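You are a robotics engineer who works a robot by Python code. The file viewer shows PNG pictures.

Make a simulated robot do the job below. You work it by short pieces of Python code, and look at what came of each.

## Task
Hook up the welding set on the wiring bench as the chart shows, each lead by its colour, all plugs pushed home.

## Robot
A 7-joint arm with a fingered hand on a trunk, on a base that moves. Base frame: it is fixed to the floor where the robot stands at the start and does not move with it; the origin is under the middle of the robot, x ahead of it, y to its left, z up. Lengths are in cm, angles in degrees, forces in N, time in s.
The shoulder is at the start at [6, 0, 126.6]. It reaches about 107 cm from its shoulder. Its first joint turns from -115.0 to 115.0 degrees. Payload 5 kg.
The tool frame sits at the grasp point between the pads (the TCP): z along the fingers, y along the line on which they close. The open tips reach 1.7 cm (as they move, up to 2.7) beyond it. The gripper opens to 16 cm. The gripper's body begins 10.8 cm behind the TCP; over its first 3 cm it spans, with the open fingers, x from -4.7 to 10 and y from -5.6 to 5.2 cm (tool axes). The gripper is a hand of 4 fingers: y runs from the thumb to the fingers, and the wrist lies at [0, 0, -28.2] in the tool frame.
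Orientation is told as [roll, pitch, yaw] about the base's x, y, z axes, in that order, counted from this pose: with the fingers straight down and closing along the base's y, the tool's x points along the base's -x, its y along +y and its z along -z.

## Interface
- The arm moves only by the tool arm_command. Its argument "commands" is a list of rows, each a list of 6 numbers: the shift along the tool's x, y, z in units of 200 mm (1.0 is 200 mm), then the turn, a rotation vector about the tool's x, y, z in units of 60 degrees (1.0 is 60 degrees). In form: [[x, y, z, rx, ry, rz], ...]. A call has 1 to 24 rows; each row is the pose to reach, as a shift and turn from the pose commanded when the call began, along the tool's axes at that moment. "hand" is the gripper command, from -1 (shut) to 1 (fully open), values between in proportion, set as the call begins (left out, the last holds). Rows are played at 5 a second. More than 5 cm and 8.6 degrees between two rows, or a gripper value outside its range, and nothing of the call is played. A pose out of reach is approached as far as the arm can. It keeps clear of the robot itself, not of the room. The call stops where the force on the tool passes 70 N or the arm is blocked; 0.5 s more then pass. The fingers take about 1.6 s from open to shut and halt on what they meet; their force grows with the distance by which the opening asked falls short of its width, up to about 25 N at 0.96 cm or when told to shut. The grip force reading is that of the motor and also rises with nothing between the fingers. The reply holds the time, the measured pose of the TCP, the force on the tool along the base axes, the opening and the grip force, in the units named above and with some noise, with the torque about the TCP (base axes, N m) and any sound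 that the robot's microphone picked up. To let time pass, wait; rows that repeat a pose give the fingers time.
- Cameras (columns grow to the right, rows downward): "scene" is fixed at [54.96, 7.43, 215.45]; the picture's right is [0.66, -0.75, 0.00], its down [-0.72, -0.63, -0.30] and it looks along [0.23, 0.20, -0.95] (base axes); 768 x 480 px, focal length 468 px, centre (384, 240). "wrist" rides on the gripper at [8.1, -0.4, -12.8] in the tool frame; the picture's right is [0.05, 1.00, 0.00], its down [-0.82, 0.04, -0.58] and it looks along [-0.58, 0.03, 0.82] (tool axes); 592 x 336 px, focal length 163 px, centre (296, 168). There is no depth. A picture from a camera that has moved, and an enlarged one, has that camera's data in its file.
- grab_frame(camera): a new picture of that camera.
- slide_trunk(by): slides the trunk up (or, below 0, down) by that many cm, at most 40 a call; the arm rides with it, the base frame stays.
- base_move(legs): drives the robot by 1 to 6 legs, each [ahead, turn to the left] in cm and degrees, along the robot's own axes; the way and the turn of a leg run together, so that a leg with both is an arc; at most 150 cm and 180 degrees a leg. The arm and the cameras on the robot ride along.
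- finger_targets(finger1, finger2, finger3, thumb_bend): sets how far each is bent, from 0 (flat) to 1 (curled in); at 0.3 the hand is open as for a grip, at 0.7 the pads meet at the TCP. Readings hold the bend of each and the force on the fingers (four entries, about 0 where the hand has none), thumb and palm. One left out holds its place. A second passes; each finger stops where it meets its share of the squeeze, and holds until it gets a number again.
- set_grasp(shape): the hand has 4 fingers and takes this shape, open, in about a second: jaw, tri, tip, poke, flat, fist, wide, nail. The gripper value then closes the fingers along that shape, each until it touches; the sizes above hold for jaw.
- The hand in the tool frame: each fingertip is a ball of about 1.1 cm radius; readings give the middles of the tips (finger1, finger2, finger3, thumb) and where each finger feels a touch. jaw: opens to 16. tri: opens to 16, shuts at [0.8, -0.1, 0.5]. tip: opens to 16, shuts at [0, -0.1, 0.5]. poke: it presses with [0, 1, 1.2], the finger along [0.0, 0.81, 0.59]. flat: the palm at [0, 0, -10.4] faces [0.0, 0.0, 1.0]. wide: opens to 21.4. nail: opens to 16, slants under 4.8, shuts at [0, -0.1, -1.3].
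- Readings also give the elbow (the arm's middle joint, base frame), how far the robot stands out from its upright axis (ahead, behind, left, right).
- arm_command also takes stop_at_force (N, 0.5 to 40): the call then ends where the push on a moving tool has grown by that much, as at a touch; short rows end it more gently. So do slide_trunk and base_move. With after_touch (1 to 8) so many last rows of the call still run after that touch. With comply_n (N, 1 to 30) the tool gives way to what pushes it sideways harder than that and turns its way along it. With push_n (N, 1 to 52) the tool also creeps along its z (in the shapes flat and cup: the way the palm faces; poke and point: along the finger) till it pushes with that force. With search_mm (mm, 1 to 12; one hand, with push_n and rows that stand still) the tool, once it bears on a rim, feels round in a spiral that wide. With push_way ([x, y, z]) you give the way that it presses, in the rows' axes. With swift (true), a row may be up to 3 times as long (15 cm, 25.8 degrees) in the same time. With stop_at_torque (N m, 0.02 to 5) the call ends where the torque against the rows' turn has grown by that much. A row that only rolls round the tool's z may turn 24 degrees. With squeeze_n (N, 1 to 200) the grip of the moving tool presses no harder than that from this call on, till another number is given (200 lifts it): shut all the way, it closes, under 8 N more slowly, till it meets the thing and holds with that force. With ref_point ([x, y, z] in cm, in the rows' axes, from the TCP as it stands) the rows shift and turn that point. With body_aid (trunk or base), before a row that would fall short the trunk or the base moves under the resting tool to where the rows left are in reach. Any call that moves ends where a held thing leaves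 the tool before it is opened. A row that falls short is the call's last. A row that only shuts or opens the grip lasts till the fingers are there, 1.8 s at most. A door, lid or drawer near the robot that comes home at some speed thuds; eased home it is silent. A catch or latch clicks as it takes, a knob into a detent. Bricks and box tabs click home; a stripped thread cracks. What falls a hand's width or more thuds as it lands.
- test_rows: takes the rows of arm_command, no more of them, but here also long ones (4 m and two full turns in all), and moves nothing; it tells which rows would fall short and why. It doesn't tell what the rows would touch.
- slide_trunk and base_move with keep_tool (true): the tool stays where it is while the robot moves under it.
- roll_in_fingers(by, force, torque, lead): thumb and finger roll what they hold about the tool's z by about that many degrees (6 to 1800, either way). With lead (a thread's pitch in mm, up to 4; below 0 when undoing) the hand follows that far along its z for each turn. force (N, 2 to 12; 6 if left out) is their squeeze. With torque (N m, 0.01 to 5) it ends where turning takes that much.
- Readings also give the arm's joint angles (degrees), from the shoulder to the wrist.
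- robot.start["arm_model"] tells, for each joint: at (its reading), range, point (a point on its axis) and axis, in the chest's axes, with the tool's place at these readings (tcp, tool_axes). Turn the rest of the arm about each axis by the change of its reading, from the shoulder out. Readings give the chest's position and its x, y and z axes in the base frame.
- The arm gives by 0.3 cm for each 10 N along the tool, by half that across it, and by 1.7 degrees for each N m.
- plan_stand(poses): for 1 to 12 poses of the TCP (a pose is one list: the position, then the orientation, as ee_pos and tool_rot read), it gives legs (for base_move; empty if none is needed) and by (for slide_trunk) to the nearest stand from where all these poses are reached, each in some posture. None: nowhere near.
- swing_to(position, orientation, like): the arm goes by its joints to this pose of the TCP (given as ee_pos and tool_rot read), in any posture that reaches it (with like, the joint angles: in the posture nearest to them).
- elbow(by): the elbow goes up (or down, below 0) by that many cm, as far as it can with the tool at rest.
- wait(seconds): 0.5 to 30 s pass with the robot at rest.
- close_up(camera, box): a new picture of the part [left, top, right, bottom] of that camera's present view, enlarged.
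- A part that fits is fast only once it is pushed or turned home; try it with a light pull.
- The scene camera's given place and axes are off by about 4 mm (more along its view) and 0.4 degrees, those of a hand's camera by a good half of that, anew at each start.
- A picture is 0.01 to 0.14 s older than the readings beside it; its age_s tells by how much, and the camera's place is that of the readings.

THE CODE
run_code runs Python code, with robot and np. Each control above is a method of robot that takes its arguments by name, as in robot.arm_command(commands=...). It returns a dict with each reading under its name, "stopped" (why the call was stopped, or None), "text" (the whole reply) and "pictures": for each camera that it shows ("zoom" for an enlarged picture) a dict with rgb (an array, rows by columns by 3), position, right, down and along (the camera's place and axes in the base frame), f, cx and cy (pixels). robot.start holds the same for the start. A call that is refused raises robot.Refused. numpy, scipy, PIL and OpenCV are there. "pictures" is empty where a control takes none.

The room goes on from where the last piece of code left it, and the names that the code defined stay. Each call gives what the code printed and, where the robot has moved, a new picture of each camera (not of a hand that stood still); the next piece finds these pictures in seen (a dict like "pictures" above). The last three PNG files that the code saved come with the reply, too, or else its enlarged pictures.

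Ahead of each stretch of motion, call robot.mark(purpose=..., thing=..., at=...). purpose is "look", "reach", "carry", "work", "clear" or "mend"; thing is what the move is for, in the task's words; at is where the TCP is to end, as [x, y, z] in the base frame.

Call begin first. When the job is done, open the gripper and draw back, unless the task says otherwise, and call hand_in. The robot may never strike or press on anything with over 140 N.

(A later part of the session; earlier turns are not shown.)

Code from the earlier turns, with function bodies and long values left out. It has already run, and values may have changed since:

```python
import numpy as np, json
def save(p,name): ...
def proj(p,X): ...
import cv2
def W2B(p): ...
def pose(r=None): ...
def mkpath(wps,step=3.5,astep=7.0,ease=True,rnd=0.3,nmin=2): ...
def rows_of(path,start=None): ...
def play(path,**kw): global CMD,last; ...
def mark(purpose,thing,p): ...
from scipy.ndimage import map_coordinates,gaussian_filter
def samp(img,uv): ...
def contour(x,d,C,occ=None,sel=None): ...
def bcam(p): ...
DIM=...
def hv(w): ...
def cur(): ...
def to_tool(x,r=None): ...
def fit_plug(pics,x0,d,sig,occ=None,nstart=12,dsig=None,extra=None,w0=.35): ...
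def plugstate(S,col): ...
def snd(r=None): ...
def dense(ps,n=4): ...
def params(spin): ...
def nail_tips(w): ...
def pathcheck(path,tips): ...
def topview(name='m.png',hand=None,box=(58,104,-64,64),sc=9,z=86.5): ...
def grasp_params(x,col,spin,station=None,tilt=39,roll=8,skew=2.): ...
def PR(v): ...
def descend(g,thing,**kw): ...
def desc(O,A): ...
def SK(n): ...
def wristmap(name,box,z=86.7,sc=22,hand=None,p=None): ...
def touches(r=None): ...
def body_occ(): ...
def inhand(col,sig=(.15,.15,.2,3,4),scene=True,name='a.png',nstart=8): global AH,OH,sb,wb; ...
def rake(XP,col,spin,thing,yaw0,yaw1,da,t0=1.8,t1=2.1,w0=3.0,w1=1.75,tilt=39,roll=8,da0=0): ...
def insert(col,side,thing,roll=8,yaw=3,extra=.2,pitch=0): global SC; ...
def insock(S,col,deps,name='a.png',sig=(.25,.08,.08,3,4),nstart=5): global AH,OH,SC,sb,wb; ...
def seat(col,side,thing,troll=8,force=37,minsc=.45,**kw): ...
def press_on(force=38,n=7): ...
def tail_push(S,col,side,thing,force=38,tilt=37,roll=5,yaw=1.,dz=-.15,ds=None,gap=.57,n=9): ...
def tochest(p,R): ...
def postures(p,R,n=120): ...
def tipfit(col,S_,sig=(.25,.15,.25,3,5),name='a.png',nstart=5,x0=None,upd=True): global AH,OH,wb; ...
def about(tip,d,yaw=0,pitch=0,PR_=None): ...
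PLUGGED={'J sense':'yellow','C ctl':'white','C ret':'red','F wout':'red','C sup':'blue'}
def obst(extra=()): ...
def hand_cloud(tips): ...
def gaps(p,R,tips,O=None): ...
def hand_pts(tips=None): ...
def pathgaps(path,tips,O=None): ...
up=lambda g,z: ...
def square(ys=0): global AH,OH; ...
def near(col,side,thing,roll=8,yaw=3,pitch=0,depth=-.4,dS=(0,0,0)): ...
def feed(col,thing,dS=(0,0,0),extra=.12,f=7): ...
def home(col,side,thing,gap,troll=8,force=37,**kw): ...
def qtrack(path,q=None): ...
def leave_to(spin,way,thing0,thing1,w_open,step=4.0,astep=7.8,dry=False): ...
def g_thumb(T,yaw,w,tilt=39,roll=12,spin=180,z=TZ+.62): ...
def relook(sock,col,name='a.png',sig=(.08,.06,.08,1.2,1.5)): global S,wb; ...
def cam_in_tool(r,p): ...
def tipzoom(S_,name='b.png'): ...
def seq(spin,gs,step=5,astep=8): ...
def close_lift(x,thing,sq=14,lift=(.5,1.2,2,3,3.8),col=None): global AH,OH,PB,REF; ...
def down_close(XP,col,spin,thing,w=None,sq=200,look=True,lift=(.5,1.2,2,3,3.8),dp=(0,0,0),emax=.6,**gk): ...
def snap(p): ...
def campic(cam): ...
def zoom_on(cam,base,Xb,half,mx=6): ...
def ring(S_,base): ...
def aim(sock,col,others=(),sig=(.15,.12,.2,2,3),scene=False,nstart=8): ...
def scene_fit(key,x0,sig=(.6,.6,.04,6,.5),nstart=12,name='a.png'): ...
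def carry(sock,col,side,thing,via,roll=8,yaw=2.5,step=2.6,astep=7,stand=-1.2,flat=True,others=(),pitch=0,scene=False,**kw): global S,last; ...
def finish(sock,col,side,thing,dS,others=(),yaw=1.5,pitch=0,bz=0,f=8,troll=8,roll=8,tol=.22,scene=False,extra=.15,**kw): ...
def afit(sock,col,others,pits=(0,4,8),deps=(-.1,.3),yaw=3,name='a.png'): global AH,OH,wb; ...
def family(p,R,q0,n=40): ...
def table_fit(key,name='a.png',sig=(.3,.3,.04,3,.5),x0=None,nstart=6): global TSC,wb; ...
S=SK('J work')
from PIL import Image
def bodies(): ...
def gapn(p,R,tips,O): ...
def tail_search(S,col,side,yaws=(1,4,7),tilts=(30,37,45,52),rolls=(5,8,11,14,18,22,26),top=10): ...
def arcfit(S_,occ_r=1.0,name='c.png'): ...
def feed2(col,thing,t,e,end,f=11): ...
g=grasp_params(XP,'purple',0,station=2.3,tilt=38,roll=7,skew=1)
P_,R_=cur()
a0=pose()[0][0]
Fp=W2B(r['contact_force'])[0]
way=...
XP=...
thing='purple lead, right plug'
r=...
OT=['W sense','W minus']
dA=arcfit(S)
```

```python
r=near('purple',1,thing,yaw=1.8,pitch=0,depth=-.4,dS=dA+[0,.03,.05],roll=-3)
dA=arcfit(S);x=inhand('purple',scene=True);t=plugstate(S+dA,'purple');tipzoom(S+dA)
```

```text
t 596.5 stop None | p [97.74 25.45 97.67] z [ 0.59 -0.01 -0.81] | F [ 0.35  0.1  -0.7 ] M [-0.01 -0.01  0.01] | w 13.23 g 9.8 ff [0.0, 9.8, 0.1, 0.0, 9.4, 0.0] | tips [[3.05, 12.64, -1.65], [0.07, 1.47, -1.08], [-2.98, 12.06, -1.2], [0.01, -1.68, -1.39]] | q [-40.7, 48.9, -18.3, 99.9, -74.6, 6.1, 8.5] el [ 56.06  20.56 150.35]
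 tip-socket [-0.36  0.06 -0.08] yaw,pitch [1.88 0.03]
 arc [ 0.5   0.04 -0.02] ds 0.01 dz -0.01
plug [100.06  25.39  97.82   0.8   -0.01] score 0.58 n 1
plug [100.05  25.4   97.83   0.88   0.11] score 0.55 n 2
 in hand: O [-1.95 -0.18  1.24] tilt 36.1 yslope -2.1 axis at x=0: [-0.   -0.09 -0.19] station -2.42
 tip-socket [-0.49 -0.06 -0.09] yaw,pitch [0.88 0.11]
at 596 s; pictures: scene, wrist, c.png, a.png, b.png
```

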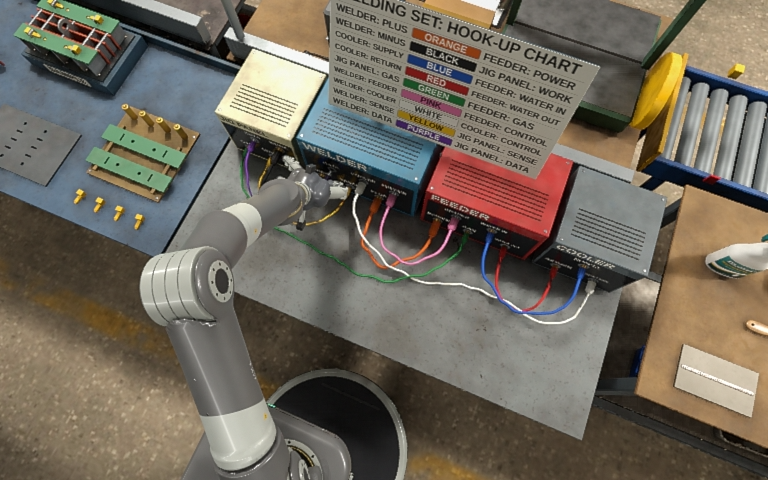

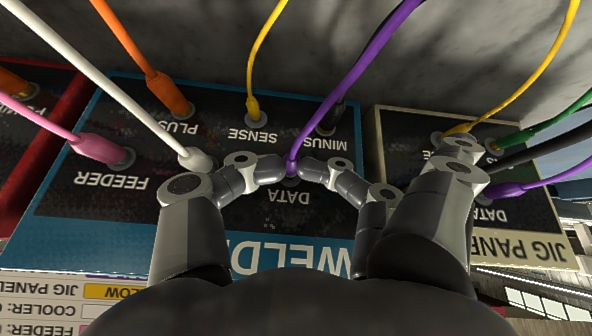

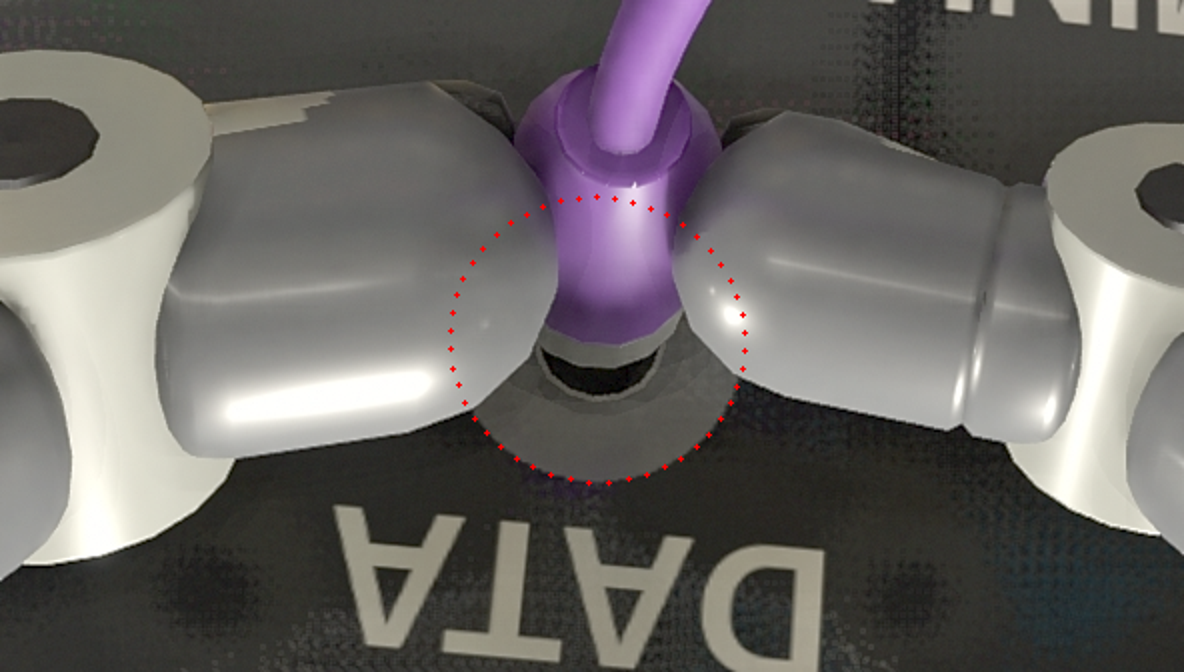

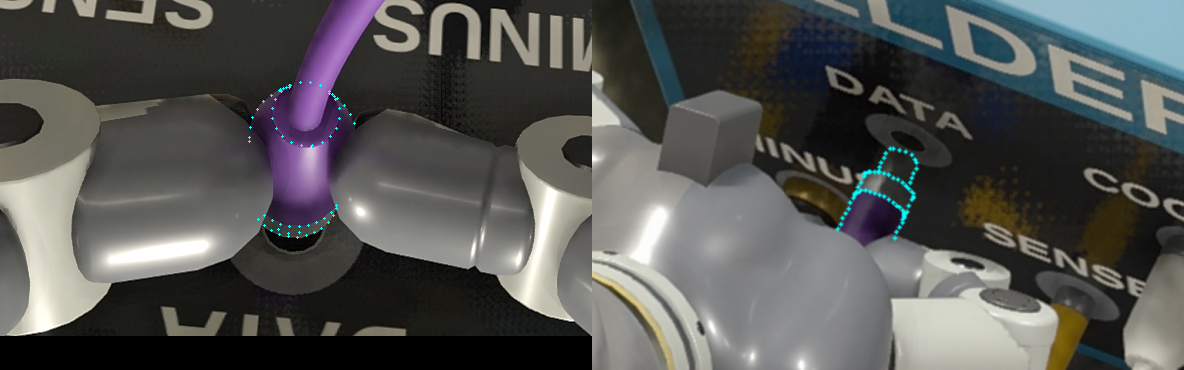

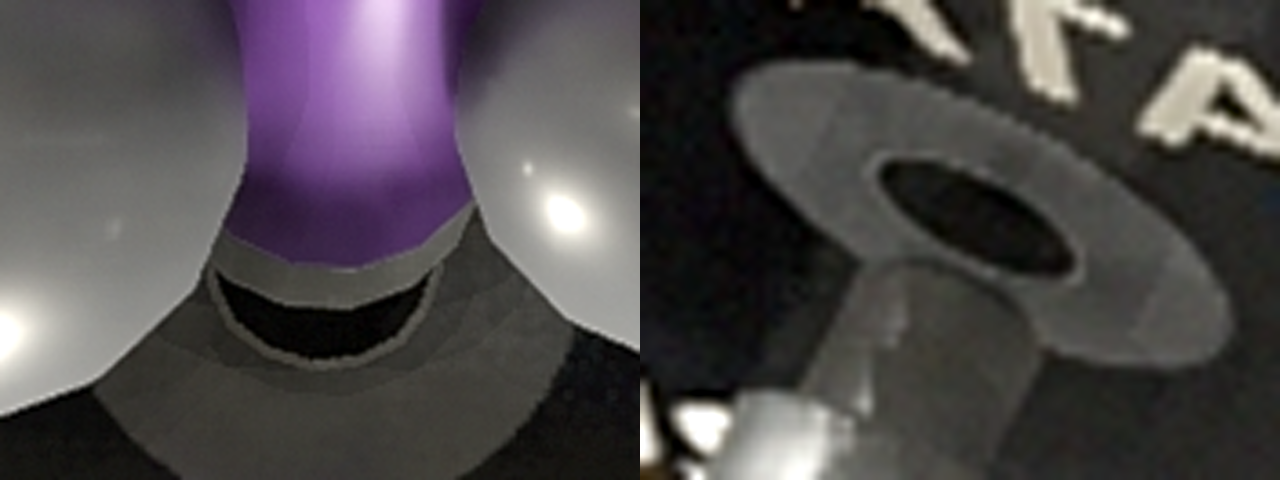

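```python
r=feed2('purple',thing,t,[0,.035,.11],.85)
x,dS_=afit('W data','purple',['W sense'],pits=(0,3),deps=(-.05,.25,.5),yaw=1);tipzoom(S,'c.png')
```

```text
t 598.5 stop None | p [98.91 25.44 97.75] z [ 0.59 -0.01 -0.81] | F [-3.89  0.66  0.3 ] M [-0.03 -0.   -0.03] | w 13.22 g 9.3 ff [0.0, 9.8, 0.0, 0.1, 9.6, 0.1] | tips [[3.05, 12.64, -1.65], [0.07, 1.47, -1.08], [-2.98, 12.06, -1.2], [0.01, -1.68, -1.39]] | q [-35.9, 49.1, -13.0, 97.2, -73.2, 9.5, 2.5] el [ 57.57  18.7  150.47]
['touch: [-, [0.18, 0.69, -0.32], -, [0.07, -0.95, -0.2]]']
 tip-socket [ 0.69 -0.06 -0.03] yaw,pitch [0.74 0.  ]
0.57 [100.89  25.33  97.87   0.2    2.99] tip [ 0.44 -0.    0.01]
0.57 [100.9   25.33  97.87   0.17   3.03] tip [ 0.45 -0.    0.01]
0.57 [100.82  25.33  97.88   0.18   2.66] tip [ 0.37 -0.01  0.02]
 in hand: O [-1.66 -0.21  1.07] tilt 33.2 yslope -2.7 axis at x=0: [ 0.   -0.12 -0.02] station -1.98
 dS [-0.09 -0.12 -0.02] 1
at 599 s; pictures: scene, wrist, a.png, c.png
```

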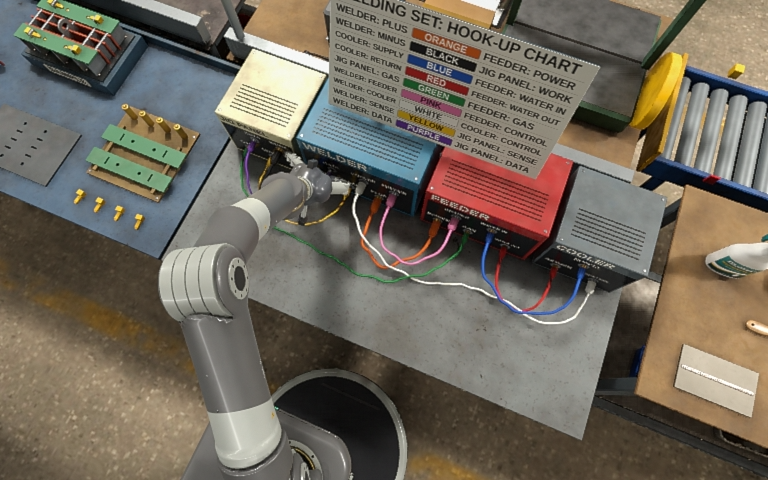

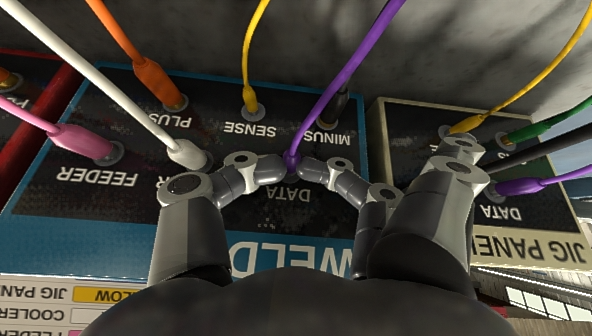

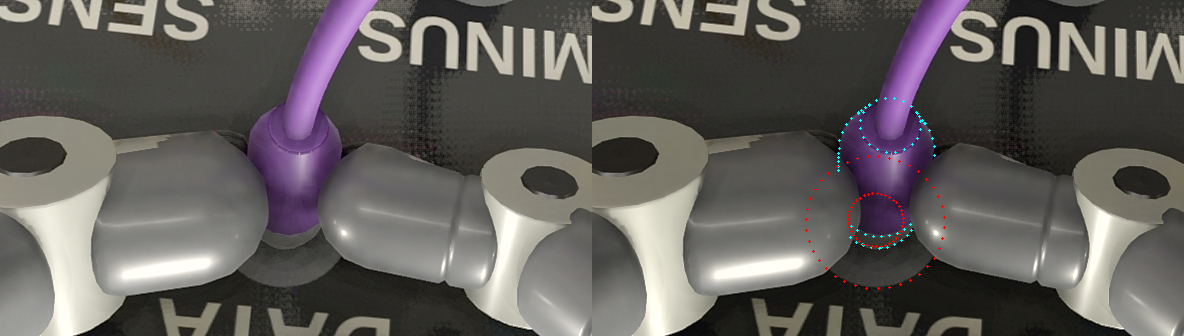

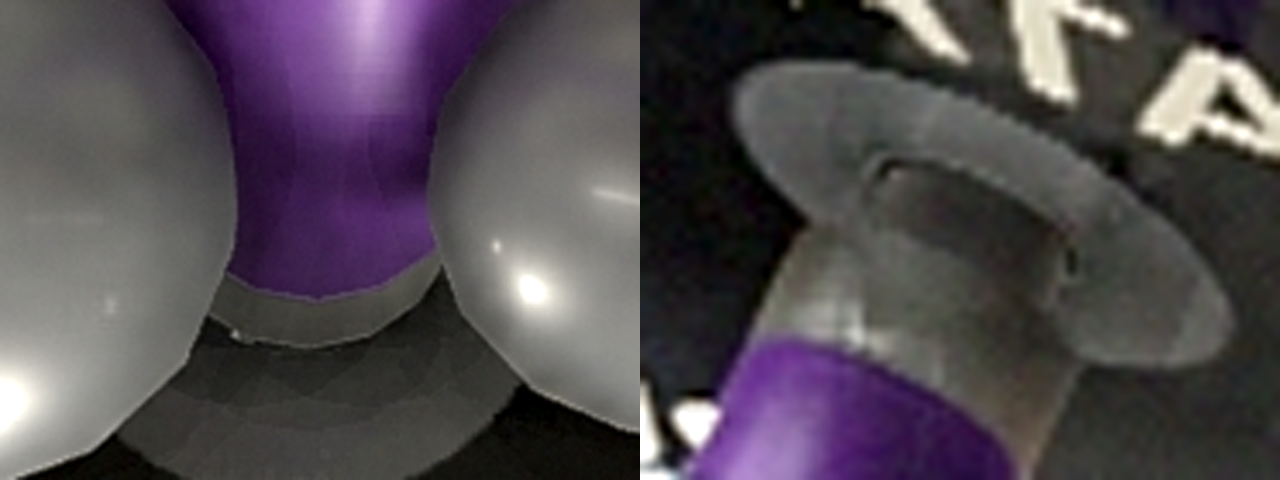

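```python
ok=home('purple',1,thing,.6,troll=-3,yaw=4,tilt=36,force=33)
```

```text
t 600.0 stop None | p [96.57 25.42 96.65] z [ 0.59 -0.01 -0.81] | F [-0.69 -0.51 -0.4 ] M [-0.03 -0.    0.03] | w 2.3 g 0.0 ff [0.1, 0.1, 0.1, 0.0, 0.1, 0.0] | tips [[2.99, 12.57, -1.55], [0.0, 2.2, -1.06], [-3.01, 12.38, -1.46], [-0.01, -2.51, -1.33]] | q [-47.9, 51.2, -26.7, 101.6, -74.0, 0.0, 14.9] el [ 54.06  23.65 149.38]
 off by [-0.14  0.07  0.09]
t 603.9 stop None | p [97.62 25.56 96.53] z [ 0.59 -0.01 -0.81] | F [-33.61  -2.89   0.1 ] M [ 0.03 -0.34 -0.08] | w 0.12 g 4.6 ff [0.0, 0.9, 0.1, 0.0, 24.8, 0.0] | tips [[2.98, 11.83, -0.88], [-0.04, 0.69, -1.41], [-3.02, 11.84, -0.88], [0.06, -1.29, -1.59]] | q [-40.4, 50.6, -18.1, 98.6, -75.5, 5.9, 8.6] el [ 56.5   20.94 149.22]
['mean force: [-29.75, -13.8, -0.11]', 'touch: [-, [-0.78, 0.2, -0.99], -, [-0.65, -0.48, -0.7]]', 'heard: snap']
gap -0.06 score 0.51 [(0.47, 0.45), (-0.06, 0.51)]
 tip-socket [ 1.11 -0.05 -0.14] yaw,pitch [-2.35  0.2 ]
SNAP
at 604 s; pictures: scene, wrist, a.png
```

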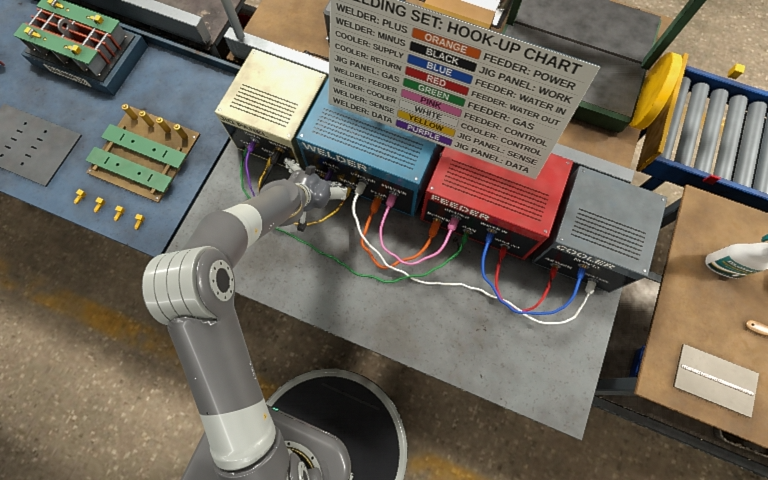

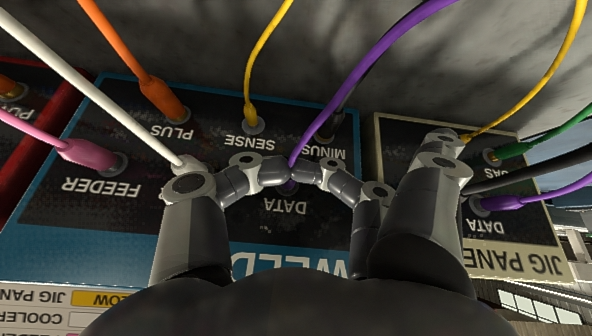

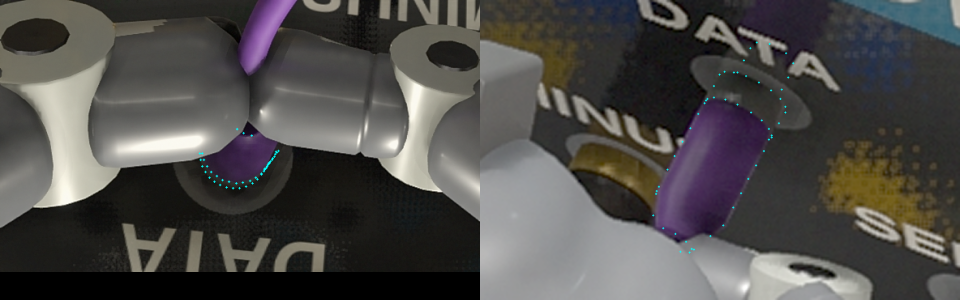

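```python
PLUGGED['W data']='purple'
p0=params(0);print(p0)
way=[[90.5,24.5,103.5,4,36,-2,0],[79,22,110,6,33,0,0],[68,19,115,8,30,0,0]]
wps=dense([p0,p0+[-2,0,1.8,0,0,0,0]]+[np.array(w,float) for w in way]);path=mkpath(wps,4.0,7.8);P_,R_=cur();path=[(P_+[-.7,0,0],R_)]+path
pathgaps(path[3:],nail_tips(2.4));qtrack(path);print(len(path))
tt=robot.test_rows(commands=rows_of(path))['text'].split('\n')[0];print(tt)
if 'every row' in tt:
    mark('clear','purple lead, right plug',path[-1][0])
    r=play(path[:5],hand=hv(2.4));print(snd())
    if not r['stopped']:r=play(path[5:],hand=1);print(snd())
    sb=campic('scene')
    for nm,X in (('a.png',[99,42,94]),('b.png',[99,16,94]),('c.png',[99,-16,94])):save(zoom_on('scene',sb,np.array(X,float),9),nm)
```

```text
[98.27 25.46 96.36  4.11 35.2  -3.41  0.  ]
 rows 9 | plugs (5.19, 'f2n+', 0) | panel (8.77, 'f3', 0) | table (14.73, 'f1', 0)
 q7 -26..15 end [-46.  -6. -10. 145. -53.  23. -26.] min|q6| 3
12
every row is in reach
t 606.1 stop None | p [ 88.57  23.76 105.54] z [ 0.59  0.03 -0.81] | F [ 0.1  -0.35  0.1 ] M [-0.02 -0.03  0.02] | w 2.46 g 0.1 ff [0.1, 0.0, 0.1, 0.0, 0.0, 0.0] | tips [[3.0, 12.45, -1.54], [-0.01, 2.28, -1.13], [-2.96, 12.5, -1.46], [-0.02, -2.49, -1.33]] | q [-57.3, 33.8, -33.4, 118.8, -75.5, -0.1, 14.4] el [ 46.03  19.83 158.18]
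[]
t 608.7 stop None | p [ 67.92  19.26 114.9 ] z [ 0.49  0.07 -0.87] | F [ 0.   -0.32 -0.2 ] M [0.03 0.01 0.01] | w 15.93 g 0.1 ff [0.0, 0.1, 0.0, 0.0, 0.0, 0.0] | tips [[3.0, 12.45, -1.54], [-0.03, 8.94, 0.75], [-2.96, 12.5, -1.46], [-0.06, -9.26, 0.4]] | q [-51.2, -6.2, -14.5, 145.7, -55.6, 23.5, -23.5] el [ 31.61  -0.45 166.82]
[]
at 609 s; pictures: scene, wrist, a.png, b.png, c.png
```

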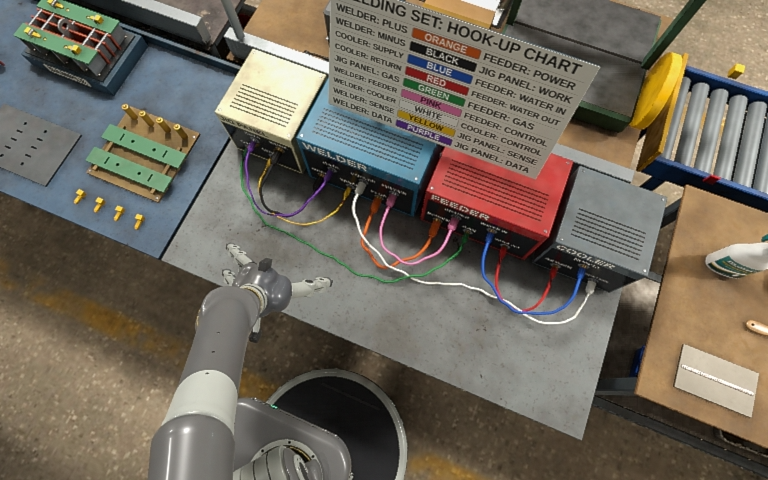

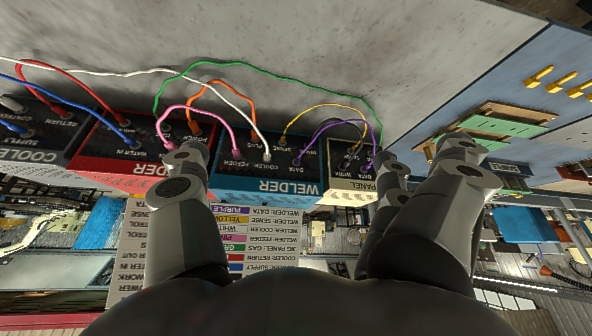

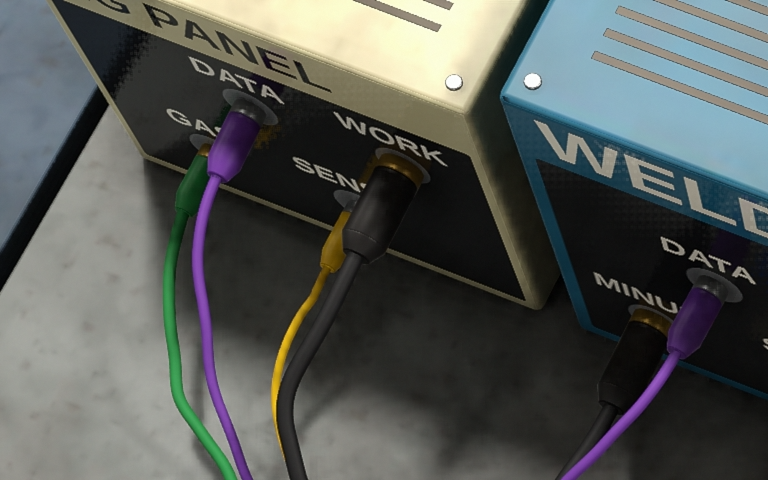

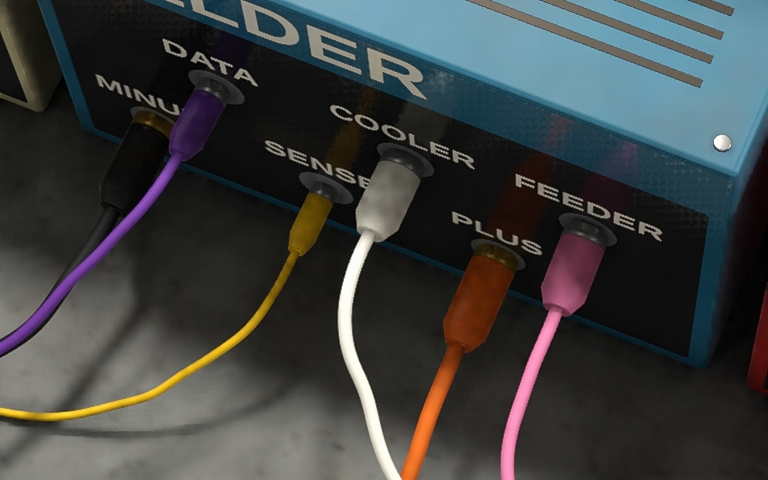

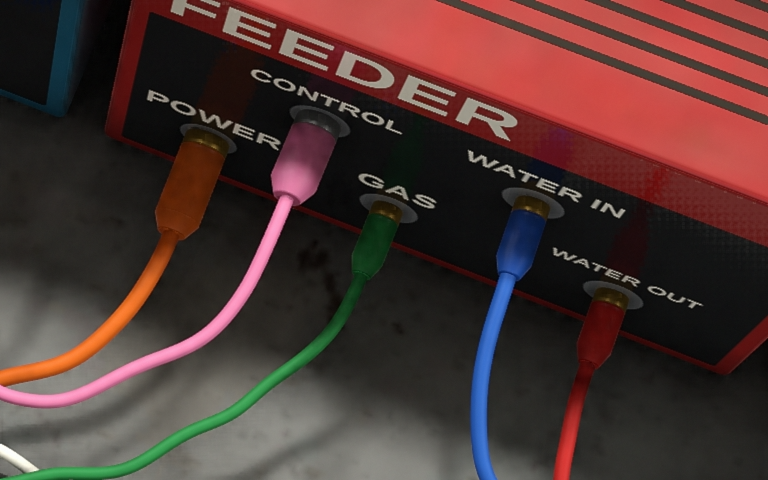

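```python
sb=campic('scene');T=[];order=['J gas','J data','J sense','J work','W minus','W data','W sense','W cooler','W plus','W feeder','F power','F ctl','F gas','F win','F wout','C ret','C sup','C ctl']
for nm in order:
    col=PLUGGED[nm];d=DIM[col];S_=SK(nm);ps=zoom_on('scene',sb,S_+[-1.5,0,0],3);c=bcam(ps);xs=[]
    for gp in (0,.3,.6):
        x,dd,sc=fit_plug([ps],[S_[0]-gp,S_[1],S_[2],0,0],d,(.2,.06,.03,1.5,1),None,nstart=3,w0=.2);xs.append((sc,x))
    sc,x=max(xs,key=lambda t:t[0]);print('%-9s %-7s gap %.2f score %.2f'%(nm,col,S_[0]-x[0],sc),'ds %.2f'%(x[1]-S_[1]),[(round(float(S_[0]-b[0]),2),round(float(a),2)) for a,b in xs])
    u,v=proj(c,S_+[-1.4,0,0]).astype(int);im=np.pad(np.asarray(ps['rgb']),((90,90),(90,90),(0,0)))[v+90-72:v+90+72,u+90-66:u+90+66]
    im=cv2.resize((255*(im/255)**.55).astype(np.uint8),None,fx=3,fy=3,interpolation=cv2.INTER_CUBIC)
    for a,b in (proj(c,contour(np.array([*S_,0,0.]),np.array(d),c['position'],None)[0][::3])-[u-66,v-72])*3:cv2.circle(im,(int(a),int(b)),1,(0,255,255),-1)
    cv2.putText(im,nm,(4,424),0,.7,(255,255,0),2);T.append(im)
for k,nm in enumerate(('a.png','b.png','c.png')):
    Image.fromarray(np.vstack([np.hstack(T[k*6:k*6+3]),np.hstack(T[k*6+3:k*6+6])])).save(nm)
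```

```text
J gas     green   gap 0.54 score 0.43 ds -0.05 [(0.03, 0.36), (0.1, 0.36), (0.54, 0.43)]
J data    purple  gap 0.03 score 0.59 ds -0.05 [(0.03, 0.59), (0.06, 0.57), (0.62, 0.39)]
J sense   yellow  gap 0.05 score 0.36 ds -0.00 [(0.05, 0.36), (0.08, 0.35), (0.59, 0.31)]
J work    black   gap 0.08 score 0.59 ds 0.03 [(0.08, 0.59), (0.09, 0.59), (0.78, 0.33)]
W minus   black   gap 0.07 score 0.56 ds 0.03 [(0.07, 0.56), (0.1, 0.56), (0.75, 0.33)]
W data    purple  gap 0.03 score 0.57 ds 0.03 [(0.03, 0.57), (0.04, 0.56), (0.52, 0.4)]
W sense   yellow  gap 0.02 score 0.57 ds -0.00 [(0.02, 0.57), (0.03, 0.57), (0.5, 0.44)]
W cooler  white   gap 0.06 score 0.50 ds 0.01 [(0.06, 0.5), (0.07, 0.5), (0.48, 0.36)]
W plus    orange  gap 0.07 score 0.59 ds -0.02 [(0.07, 0.59), (0.1, 0.59), (0.51, 0.41)]
W feeder  pink    gap 0.07 score 0.58 ds -0.05 [(0.07, 0.58), (0.13, 0.56), (0.49, 0.4)]
F power   orange  gap 0.08 score 0.59 ds 0.01 [(0.08, 0.59), (0.12, 0.59), (0.34, 0.53)]
F ctl     pink    gap 0.02 score 0.59 ds 0.02 [(0.02, 0.59), (0.04, 0.59), (0.64, 0.36)]
F gas     green   gap 0.04 score 0.58 ds 0.02 [(0.04, 0.58), (0.08, 0.57), (0.45, 0.44)]
F win     blue    gap 0.11 score 0.57 ds -0.02 [(0.07, 0.57), (0.11, 0.57), (0.46, 0.42)]
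F wout    red     gap 0.11 score 0.57 ds -0.01 [(0.05, 0.56), (0.11, 0.57), (0.46, 0.43)]
C ret     red     gap 0.11 score 0.58 ds 0.01 [(0.07, 0.57), (0.11, 0.58), (0.53, 0.46)]
C sup     blue    gap 0.04 score 0.59 ds 0.03 [(0.04, 0.59), (0.07, 0.58), (0.51, 0.38)]
C ctl     white   gap 0.10 score 0.50 ds 0.01 [(0.08, 0.5), (0.1, 0.5), (0.57, 0.3)]
at 609 s; pictures: a.png, b.png, c.png
```

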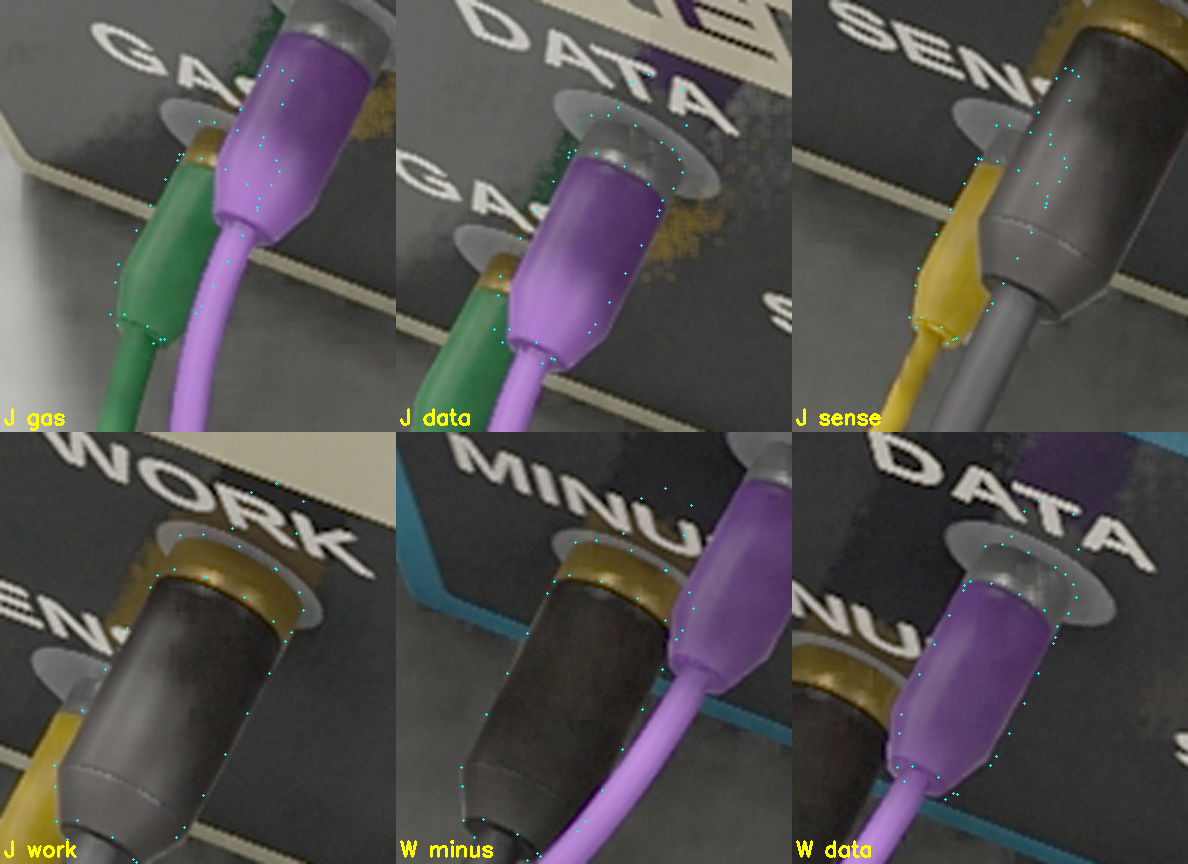

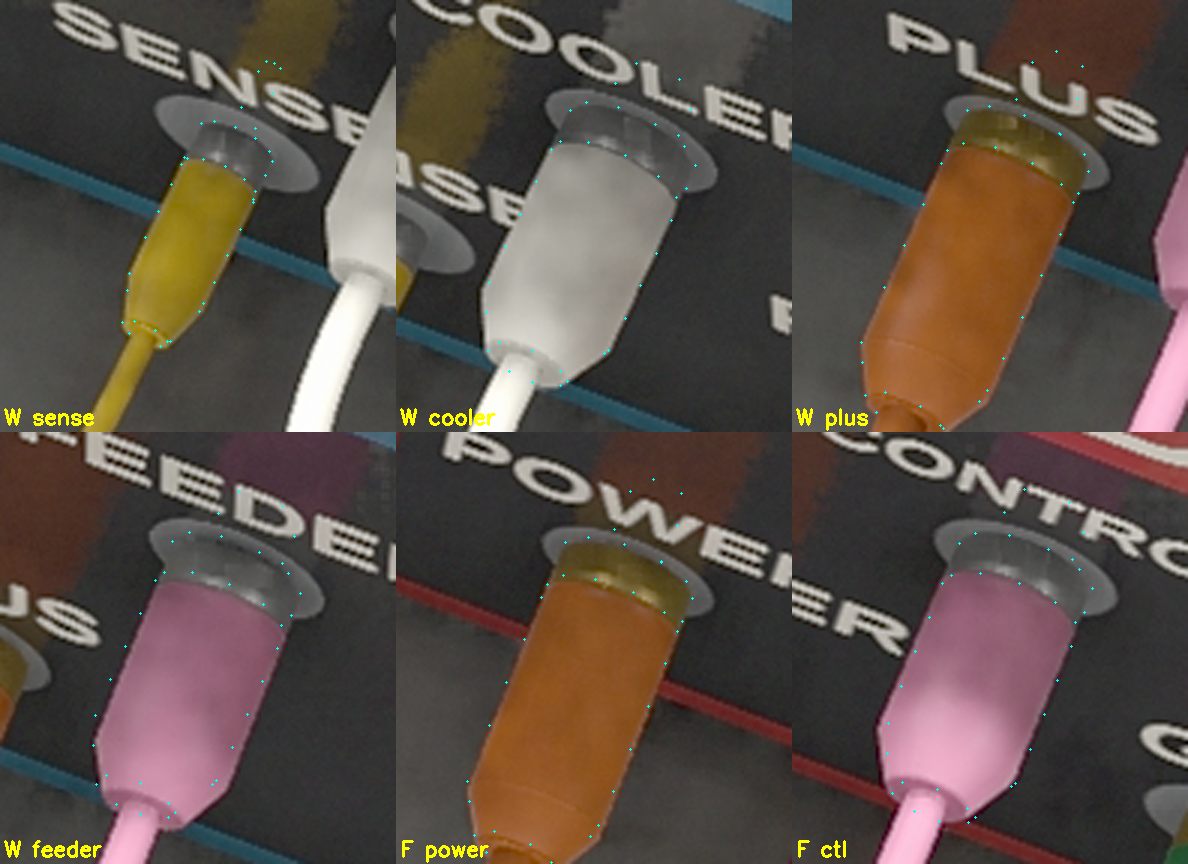

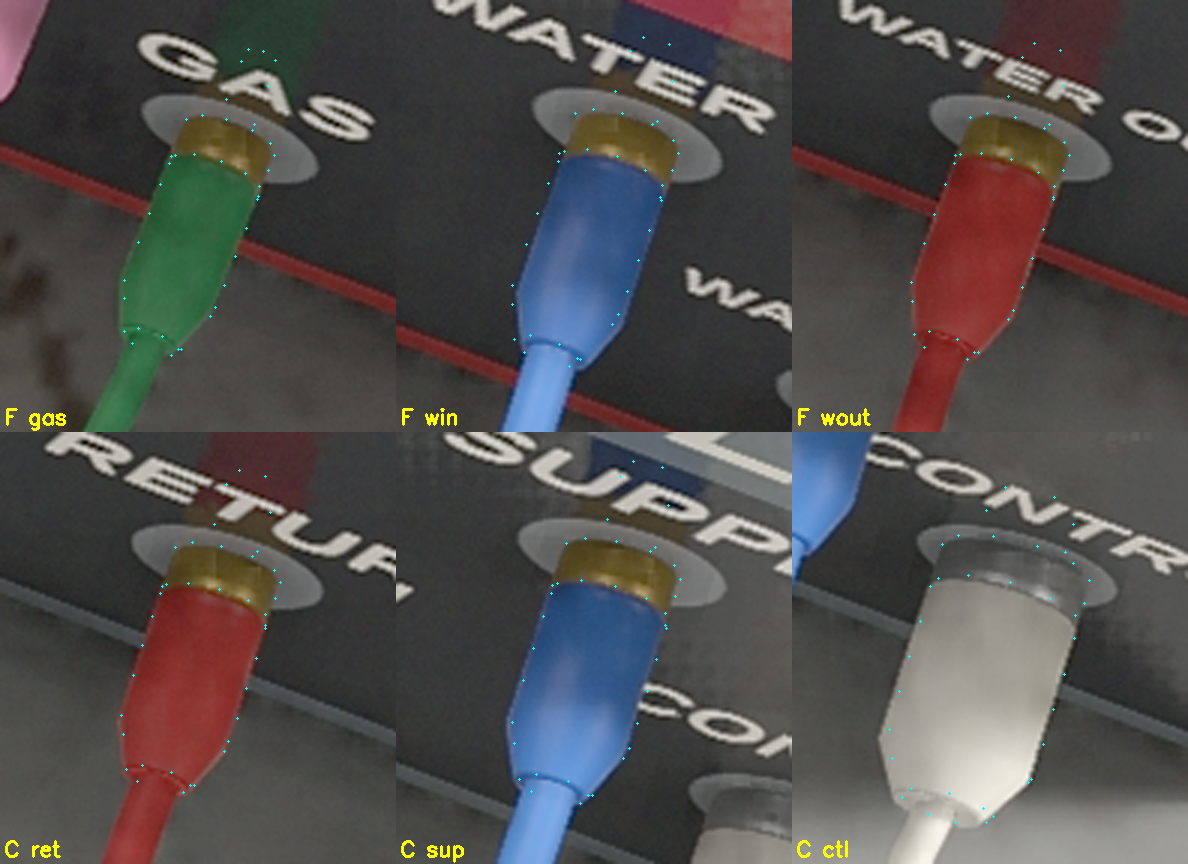

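```python
def relgap(nm,ps,hide=()):
    col=PLUGGED[nm];d=np.array(DIM[col]);S_=SK(nm);c=bcam(ps);rgb=np.asarray(ps['rgb'],float);L=np.log(gaussian_filter(rgb,(.8,.8,0))+25)
    def mask(xs):
        m=np.zeros(rgb.shape[:2],np.uint8)
        for n_ in xs:
            d_=DIM[PLUGGED[n_]];Q=SK(n_);th=np.linspace(0,6.28,24)
            P3=np.vstack([Q+np.c_[-t+0*th,(d_[3]+.12)*np.cos(th),(d_[3]+.12)*np.sin(th)] for t in (0,d_[2])]);cv2.fillConvexPoly(m,cv2.convexHull(proj(c,P3).astype(np.int32)),1)
            cv2.polylines(m,[proj(c,Q+np.array([[-d_[2]-t,0,-.03*t*t] for t in range(6)])).astype(np.int32)],False,1,22)
        return m
    ok=lambda m,uv:m[np.clip(uv[:,1].astype(int),0,479),np.clip(uv[:,0].astype(int),0,767)]==0
    th=np.linspace(0,6.28,90);ringp=lambda rr,da,ds:proj(c,S_+np.c_[da+0*th,ds+rr*np.cos(th),rr*np.sin(th)])
    k=ok(mask([nm]+list(hide)),ringp(1.425,0,0));G=L.mean(2)
    sc,da,ds=max(((samp(G,ringp(1.3,da,ds)[k])-samp(G,ringp(1.55,da,ds)[k])).clip(-.3,.6).mean(),da,ds) for da in np.arange(-.2,.21,.02) for ds in np.arange(-.2,.21,.02))
    gr=np.sqrt(sum((np.gradient(L[...,i],axis=j))**2 for i in range(3) for j in range(2)));m=mask(hide);best=[]
    for gp in np.arange(-.15,.8,.025):
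        for yw in (-3,-1.5,0,1.5,3):
            x=np.array([S_[0]+da-gp,S_[1]+ds,S_[2],yw,0]);P3,T3,_=contour(x,d,c['position'],None)
            kk=(np.abs(T3[:,0])<.97*np.linalg.norm(T3,axis=1))&(P3[:,0]<x[0]-.2);uv=proj(c,P3[kk]);uv=uv[ok(m,uv)]
            best.append((samp(gr,uv).clip(0,.25).mean(),gp,yw))
    return max(best)[1],da
H={'J gas':['J data'],'J sense':['J work'],'W minus':['W data'],'W sense':['W cooler']}
out={n:[] for n in order}
for rep in range(3):
    sb=campic('scene')
    for nm in order:
        ps=zoom_on('scene',sb,SK(nm)+[-1.5,0,0],3);out[nm].append(relgap(nm,ps,H.get(nm,()))[0])
for nm in order:print('%-9s'%nm,np.round(out[nm],2))
save(zoom_on('scene',sb,np.array([99,-45,94.]),9),'a.png')
save(robot.close_up(camera='scene',box=[320,0,610,181])['pictures']['zoom'],'b.png')
s0=np.asarray(robot.start['pictures']['scene']['rgb']);s1=np.asarray(sb['rgb'])
Image.fromarray(np.vstack([np.hstack([s0,s1]),np.hstack([(s0/2+s1/2).astype(np.uint8),np.clip(np.abs(s0.astype(int)-s1)*3,0,255).astype(np.uint8)])])).save('c.png')
```

```text
J gas     [-0. -0. -0.]
J data    [0.1 0.1 0.1]
J sense   [0.12 0.1  0.12]
J work    [0.05 0.05 0.05]
W minus   [-0. -0. -0.]
W data    [0.05 0.05 0.05]
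W sense   [0.02 0.02 0.02]
W cooler  [0.07 0.07 0.07]
W plus    [0.02 0.02 0.02]
W feeder  [0.15 0.15 0.15]
F power   [0.07 0.07 0.07]
F ctl     [-0.03 -0.03 -0.03]
F gas     [0.02 0.02 0.02]
F win     [0.1 0.1 0.1]
F wout    [0.05 0.02 0.02]
C ret     [0.05 0.05 0.05]
C sup     [0.07 0.07 0.07]
C ctl     [0.07 0.07 0.07]
at 609 s; pictures: a.png, b.png, c.png
```

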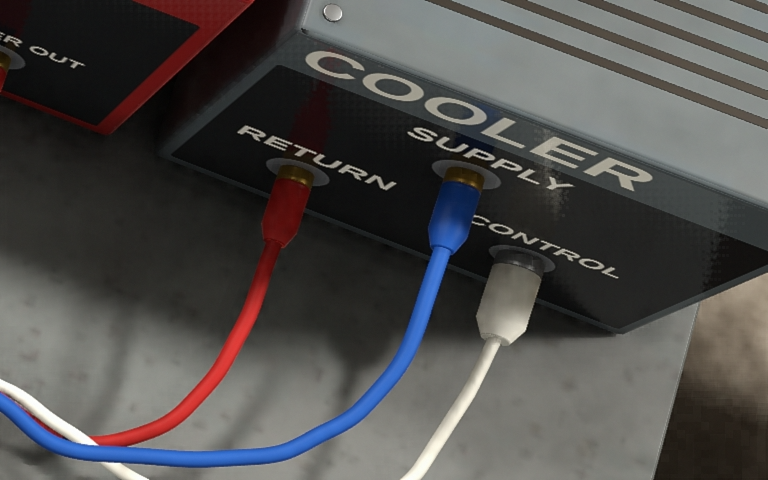

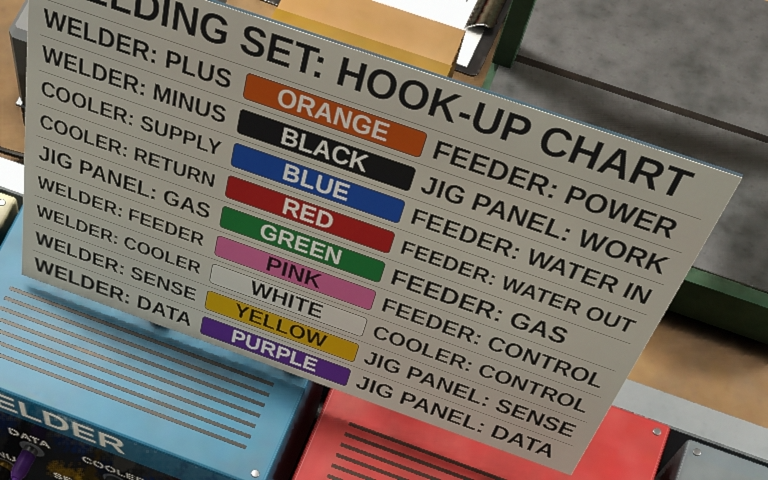

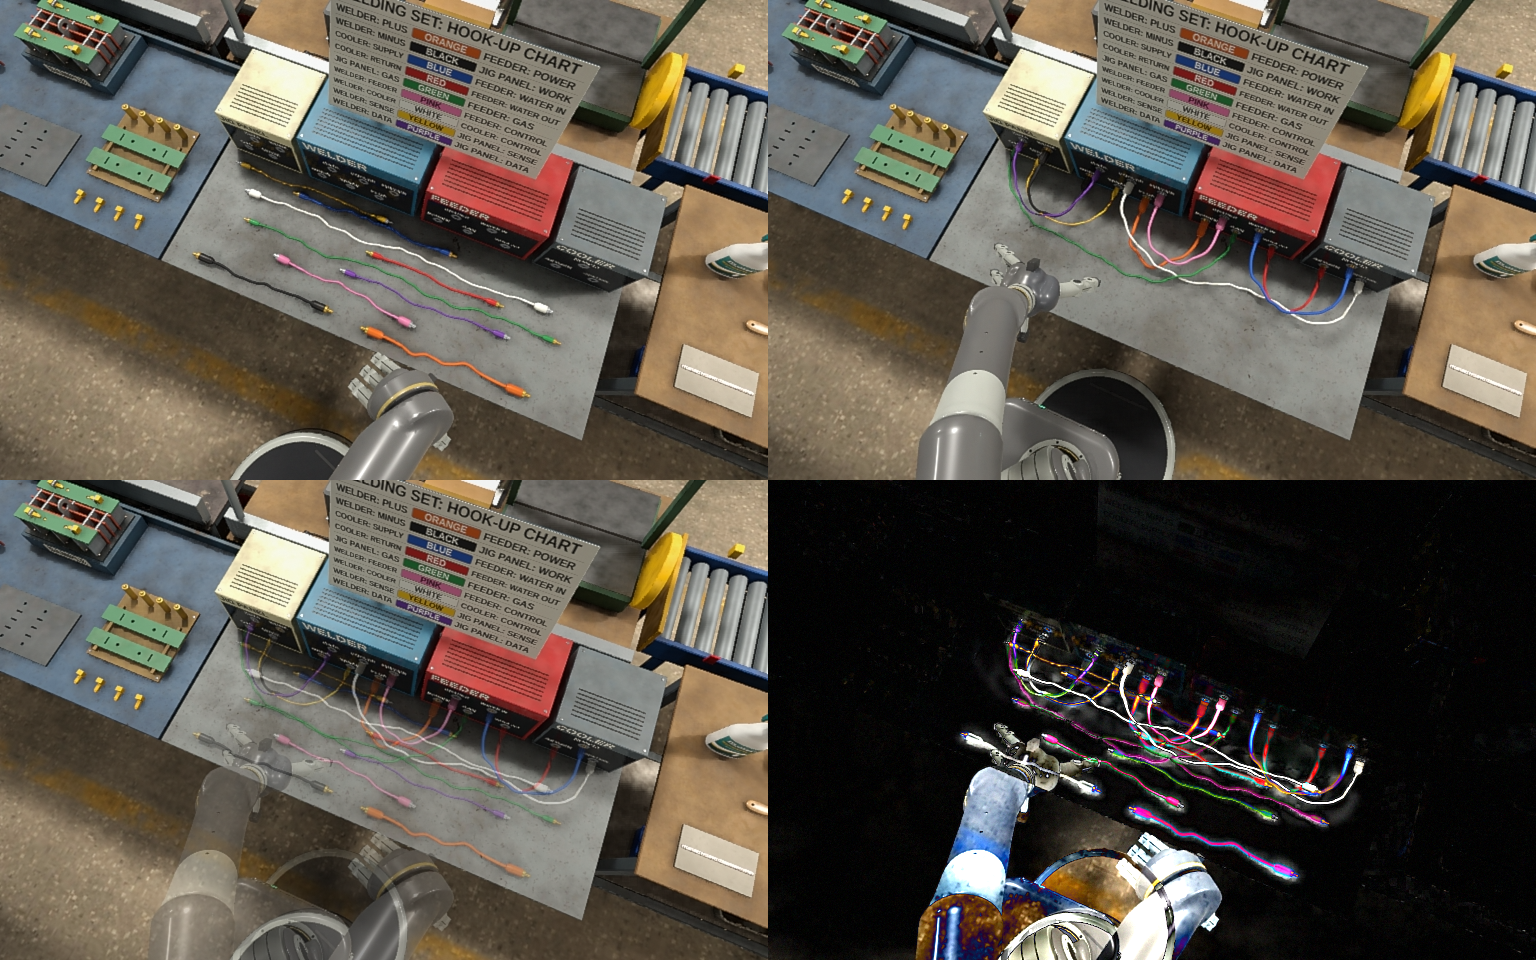

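```python
def rect(nm,n=6,sc=130):
    S_=SK(nm);acc=[]
    for rep in range(n):
        ps=zoom_on('scene',campic('scene'),S_+[-1.5,0,0],3);c=bcam(ps)
        A_,B_=np.meshgrid(np.arange(1.3,-4.9,-1/sc),np.arange(2,-2,-1/sc),indexing='ij')
        vd=S_-c['position'];vd[0]=0;vd/=np.linalg.norm(vd);ls=np.cross(vd,[1,0,0]);ls*=np.sign(ls[1])
        X=S_+A_[...,None]*[1,0,0]+B_[...,None]*ls;uv=proj(c,X.reshape(-1,3)).reshape(*A_.shape,2)
        acc.append(np.stack([map_coordinates(np.asarray(ps['rgb'],float)[...,k],[uv[...,1]-.5,uv[...,0]-.5],order=3,mode='nearest') for k in range(3)],-1))
    im=np.clip(np.mean(acc,0),0,255);return im
RI={nm:rect(nm) for nm in ('W cooler','W feeder','F ctl','C ctl','J data','W data')}
def showr(ns,name):
    T=[]
    for nm in ns:
        im=(255*np.clip(RI[nm]/170,0,1)**.6).astype(np.uint8).copy()
        for a in np.arange(1,-4.6,-.5):y=int((1.3-a)*130);cv2.line(im,(0,y),(25 if a%1 else 50,y),(255,255,0),1)
        cv2.putText(im,nm,(60,790),0,.9,(255,255,0),2);T.append(im)
    Image.fromarray(np.hstack(T)).save(name)
showr(('W cooler','W feeder','F ctl'),'a.png');showr(('C ctl','J data','W data'),'b.png')
for nm,im in RI.items():
    pr=im[:,245:275].mean(1);g_=np.linalg.norm(np.gradient(np.log(gaussian_filter(pr,(2,0))+20),axis=0),axis=1)
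    from scipy.signal import find_peaks
    pk,_=find_peaks(g_,height=.006,distance=10);print(nm,[(round(1.3-k/130,2),round(float(g_[k]*100),1)) for k in pk])
print(bcam(campic('scene'))['position'])
```

```text
W cooler [(np.float64(1.26), 2.3), (np.float64(1.11), 4.0), (np.float64(1.02), 3.4), (np.float64(0.88), 4.7), (np.float64(0.75), 25.5), (np.float64(0.58), 13.3), (np.float64(0.49), 2.8), (np.float64(0.39), 6.8), (np.float64(0.19), 1.2), (np.float64(-0.02), 0.9), (np.float64(-0.11), 2.4), (np.float64(-0.31), 8.7), (np.float64(-0.48), 0.7), (np.float64(-0.88), 0.7), (np.float64(-1.12), 0.6), (np.float64(-2.79), 0.6), (np.float64(-3.16), 1.1), (np.float64(-3.72), 4.4), (np.float64(-3.8), 2.2), (np.float64(-3.89), 5.3), (np.float64(-4.03), 1.5), (np.float64(-4.12), 1.3), (np.float64(-4.28), 0.8)]
W feeder [(np.float64(1.28), 10.8), (np.float64(1.18), 27.1), (np.float64(1.1), 4.3), (np.float64(0.97), 3.1), (np.float64(0.89), 24.8), (np.float64(0.74), 27.1), (np.float64(0.59), 13.7), (np.float64(0.5), 4.1), (np.float64(0.38), 6.6), (np.float64(0.29), 3.9), (np.float64(0.09), 2.3), (np.float64(-0.22), 3.7), (np.float64(-0.36), 4.5), (np.float64(-3.91), 6.4), (np.float64(-4.07), 3.0), (np.float64(-4.18), 2.1), (np.float64(-4.42), 1.6), (np.float64(-4.57), 1.3), (np.float64(-4.68), 1.1), (np.float64(-4.76), 1.2)]
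F ctl [(np.float64(1.28), 24.8), (np.float64(1.18), 6.1), (np.float64(1.03), 0.6), (np.float64(0.91), 1.7), (np.float64(0.81), 25.1), (np.float64(0.73), 2.9), (np.float64(0.61), 15.1), (np.float64(0.52), 1.9), (np.float64(0.43), 9.3), (np.float64(0.1), 1.0), (np.float64(-0.02), 2.8), (np.float64(-0.12), 2.4), (np.float64(-0.2), 3.8), (np.float64(-0.52), 0.9), (np.float64(-1.95), 0.7), (np.float64(-2.05), 1.0), (np.float64(-2.28), 1.7), (np.float64(-2.41), 1.1), (np.float64(-3.71), 8.8), (np.float64(-3.82), 7.2), (np.float64(-3.94), 4.3), (np.float64(-4.05), 0.9)]
C ctl [(np.float64(1.26), 0.6), (np.float64(1.18), 3.1), (np.float64(1.05), 5.3), (np.float64(0.92), 5.1), (np.float64(0.73), 23.7), (np.float64(0.65), 2.3), (np.float64(0.52), 12.9), (np.float64(0.42), 3.8), (np.float64(0.3), 6.3), (np.float64(0.22), 5.4), (np.float64(0.06), 1.1), (np.float64(-0.22), 5.8), (np.float64(-0.42), 8.5), (np.float64(-2.46), 0.7), (np.float64(-3.85), 4.7), (np.float64(-4.02), 1.8), (np.float64(-4.22), 3.8), (np.float64(-4.33), 0.9), (np.float64(-4.62), 0.7), (np.float64(-4.72), 0.7), (np.float64(-4.83), 0.6)]
J data [(np.float64(1.24), 5.0), (np.float64(1.01), 2.6), (np.float64(0.85), 0.9), (np.float64(0.73), 1.0), (np.float64(0.63), 1.8), (np.float64(0.55), 14.0), (np.float64(0.46), 3.0), (np.float64(0.32), 4.6), (np.float64(0.2), 2.6), (np.float64(-0.22), 3.9), (np.float64(-0.32), 2.8), (np.float64(-0.45), 8.2), (np.float64(-0.52), 3.8), (np.float64(-0.75), 0.8), (np.float64(-1.95), 0.8), (np.float64(-2.03), 1.0), (np.float64(-2.28), 1.5), (np.float64(-2.44), 1.4), (np.float64(-2.72), 0.6), (np.float64(-3.69), 8.8), (np.float64(-3.87), 5.3), (np.float64(-3.97), 3.8), (np.float64(-4.05), 1.0), (np.float64(-4.17), 0.8), (np.float64(-4.29), 2.0), (np.float64(-4.42), 1.4), (np.float64(-4.56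), 3.2), (np.float64(-4.69), 1.3), (np.float64(-4.81), 3.0)]
W data [(np.float64(1.28), 7.8), (np.float64(1.19), 22.0), (np.float64(1.11), 10.2), (np.float64(0.75), 25.8), (np.float64(0.67), 2.5), (np.float64(0.57), 15.0), (np.float64(0.48), 3.0), (np.float64(0.28), 8.1), (np.float64(0.21), 2.2), (np.float64(-0.01), 0.9), (np.float64(-0.17), 2.9), (np.float64(-0.28), 2.7), (np.float64(-0.41), 8.9), (np.float64(-0.48), 3.7), (np.float64(-0.73), 0.8), (np.float64(-2.98), 0.6), (np.float64(-3.24), 0.8), (np.float64(-3.33), 0.7), (np.float64(-3.49), 0.8), (np.float64(-3.59), 4.8), (np.float64(-3.69), 1.7), (np.float64(-3.91), 1.7), (np.float64(-4.02), 1.7), (np.float64(-4.19), 0.8), (np.float64(-4.71), 0.9)]
[ 54.14 -10.11 215.72]
at 609 s; pictures: a.png, b.png
```

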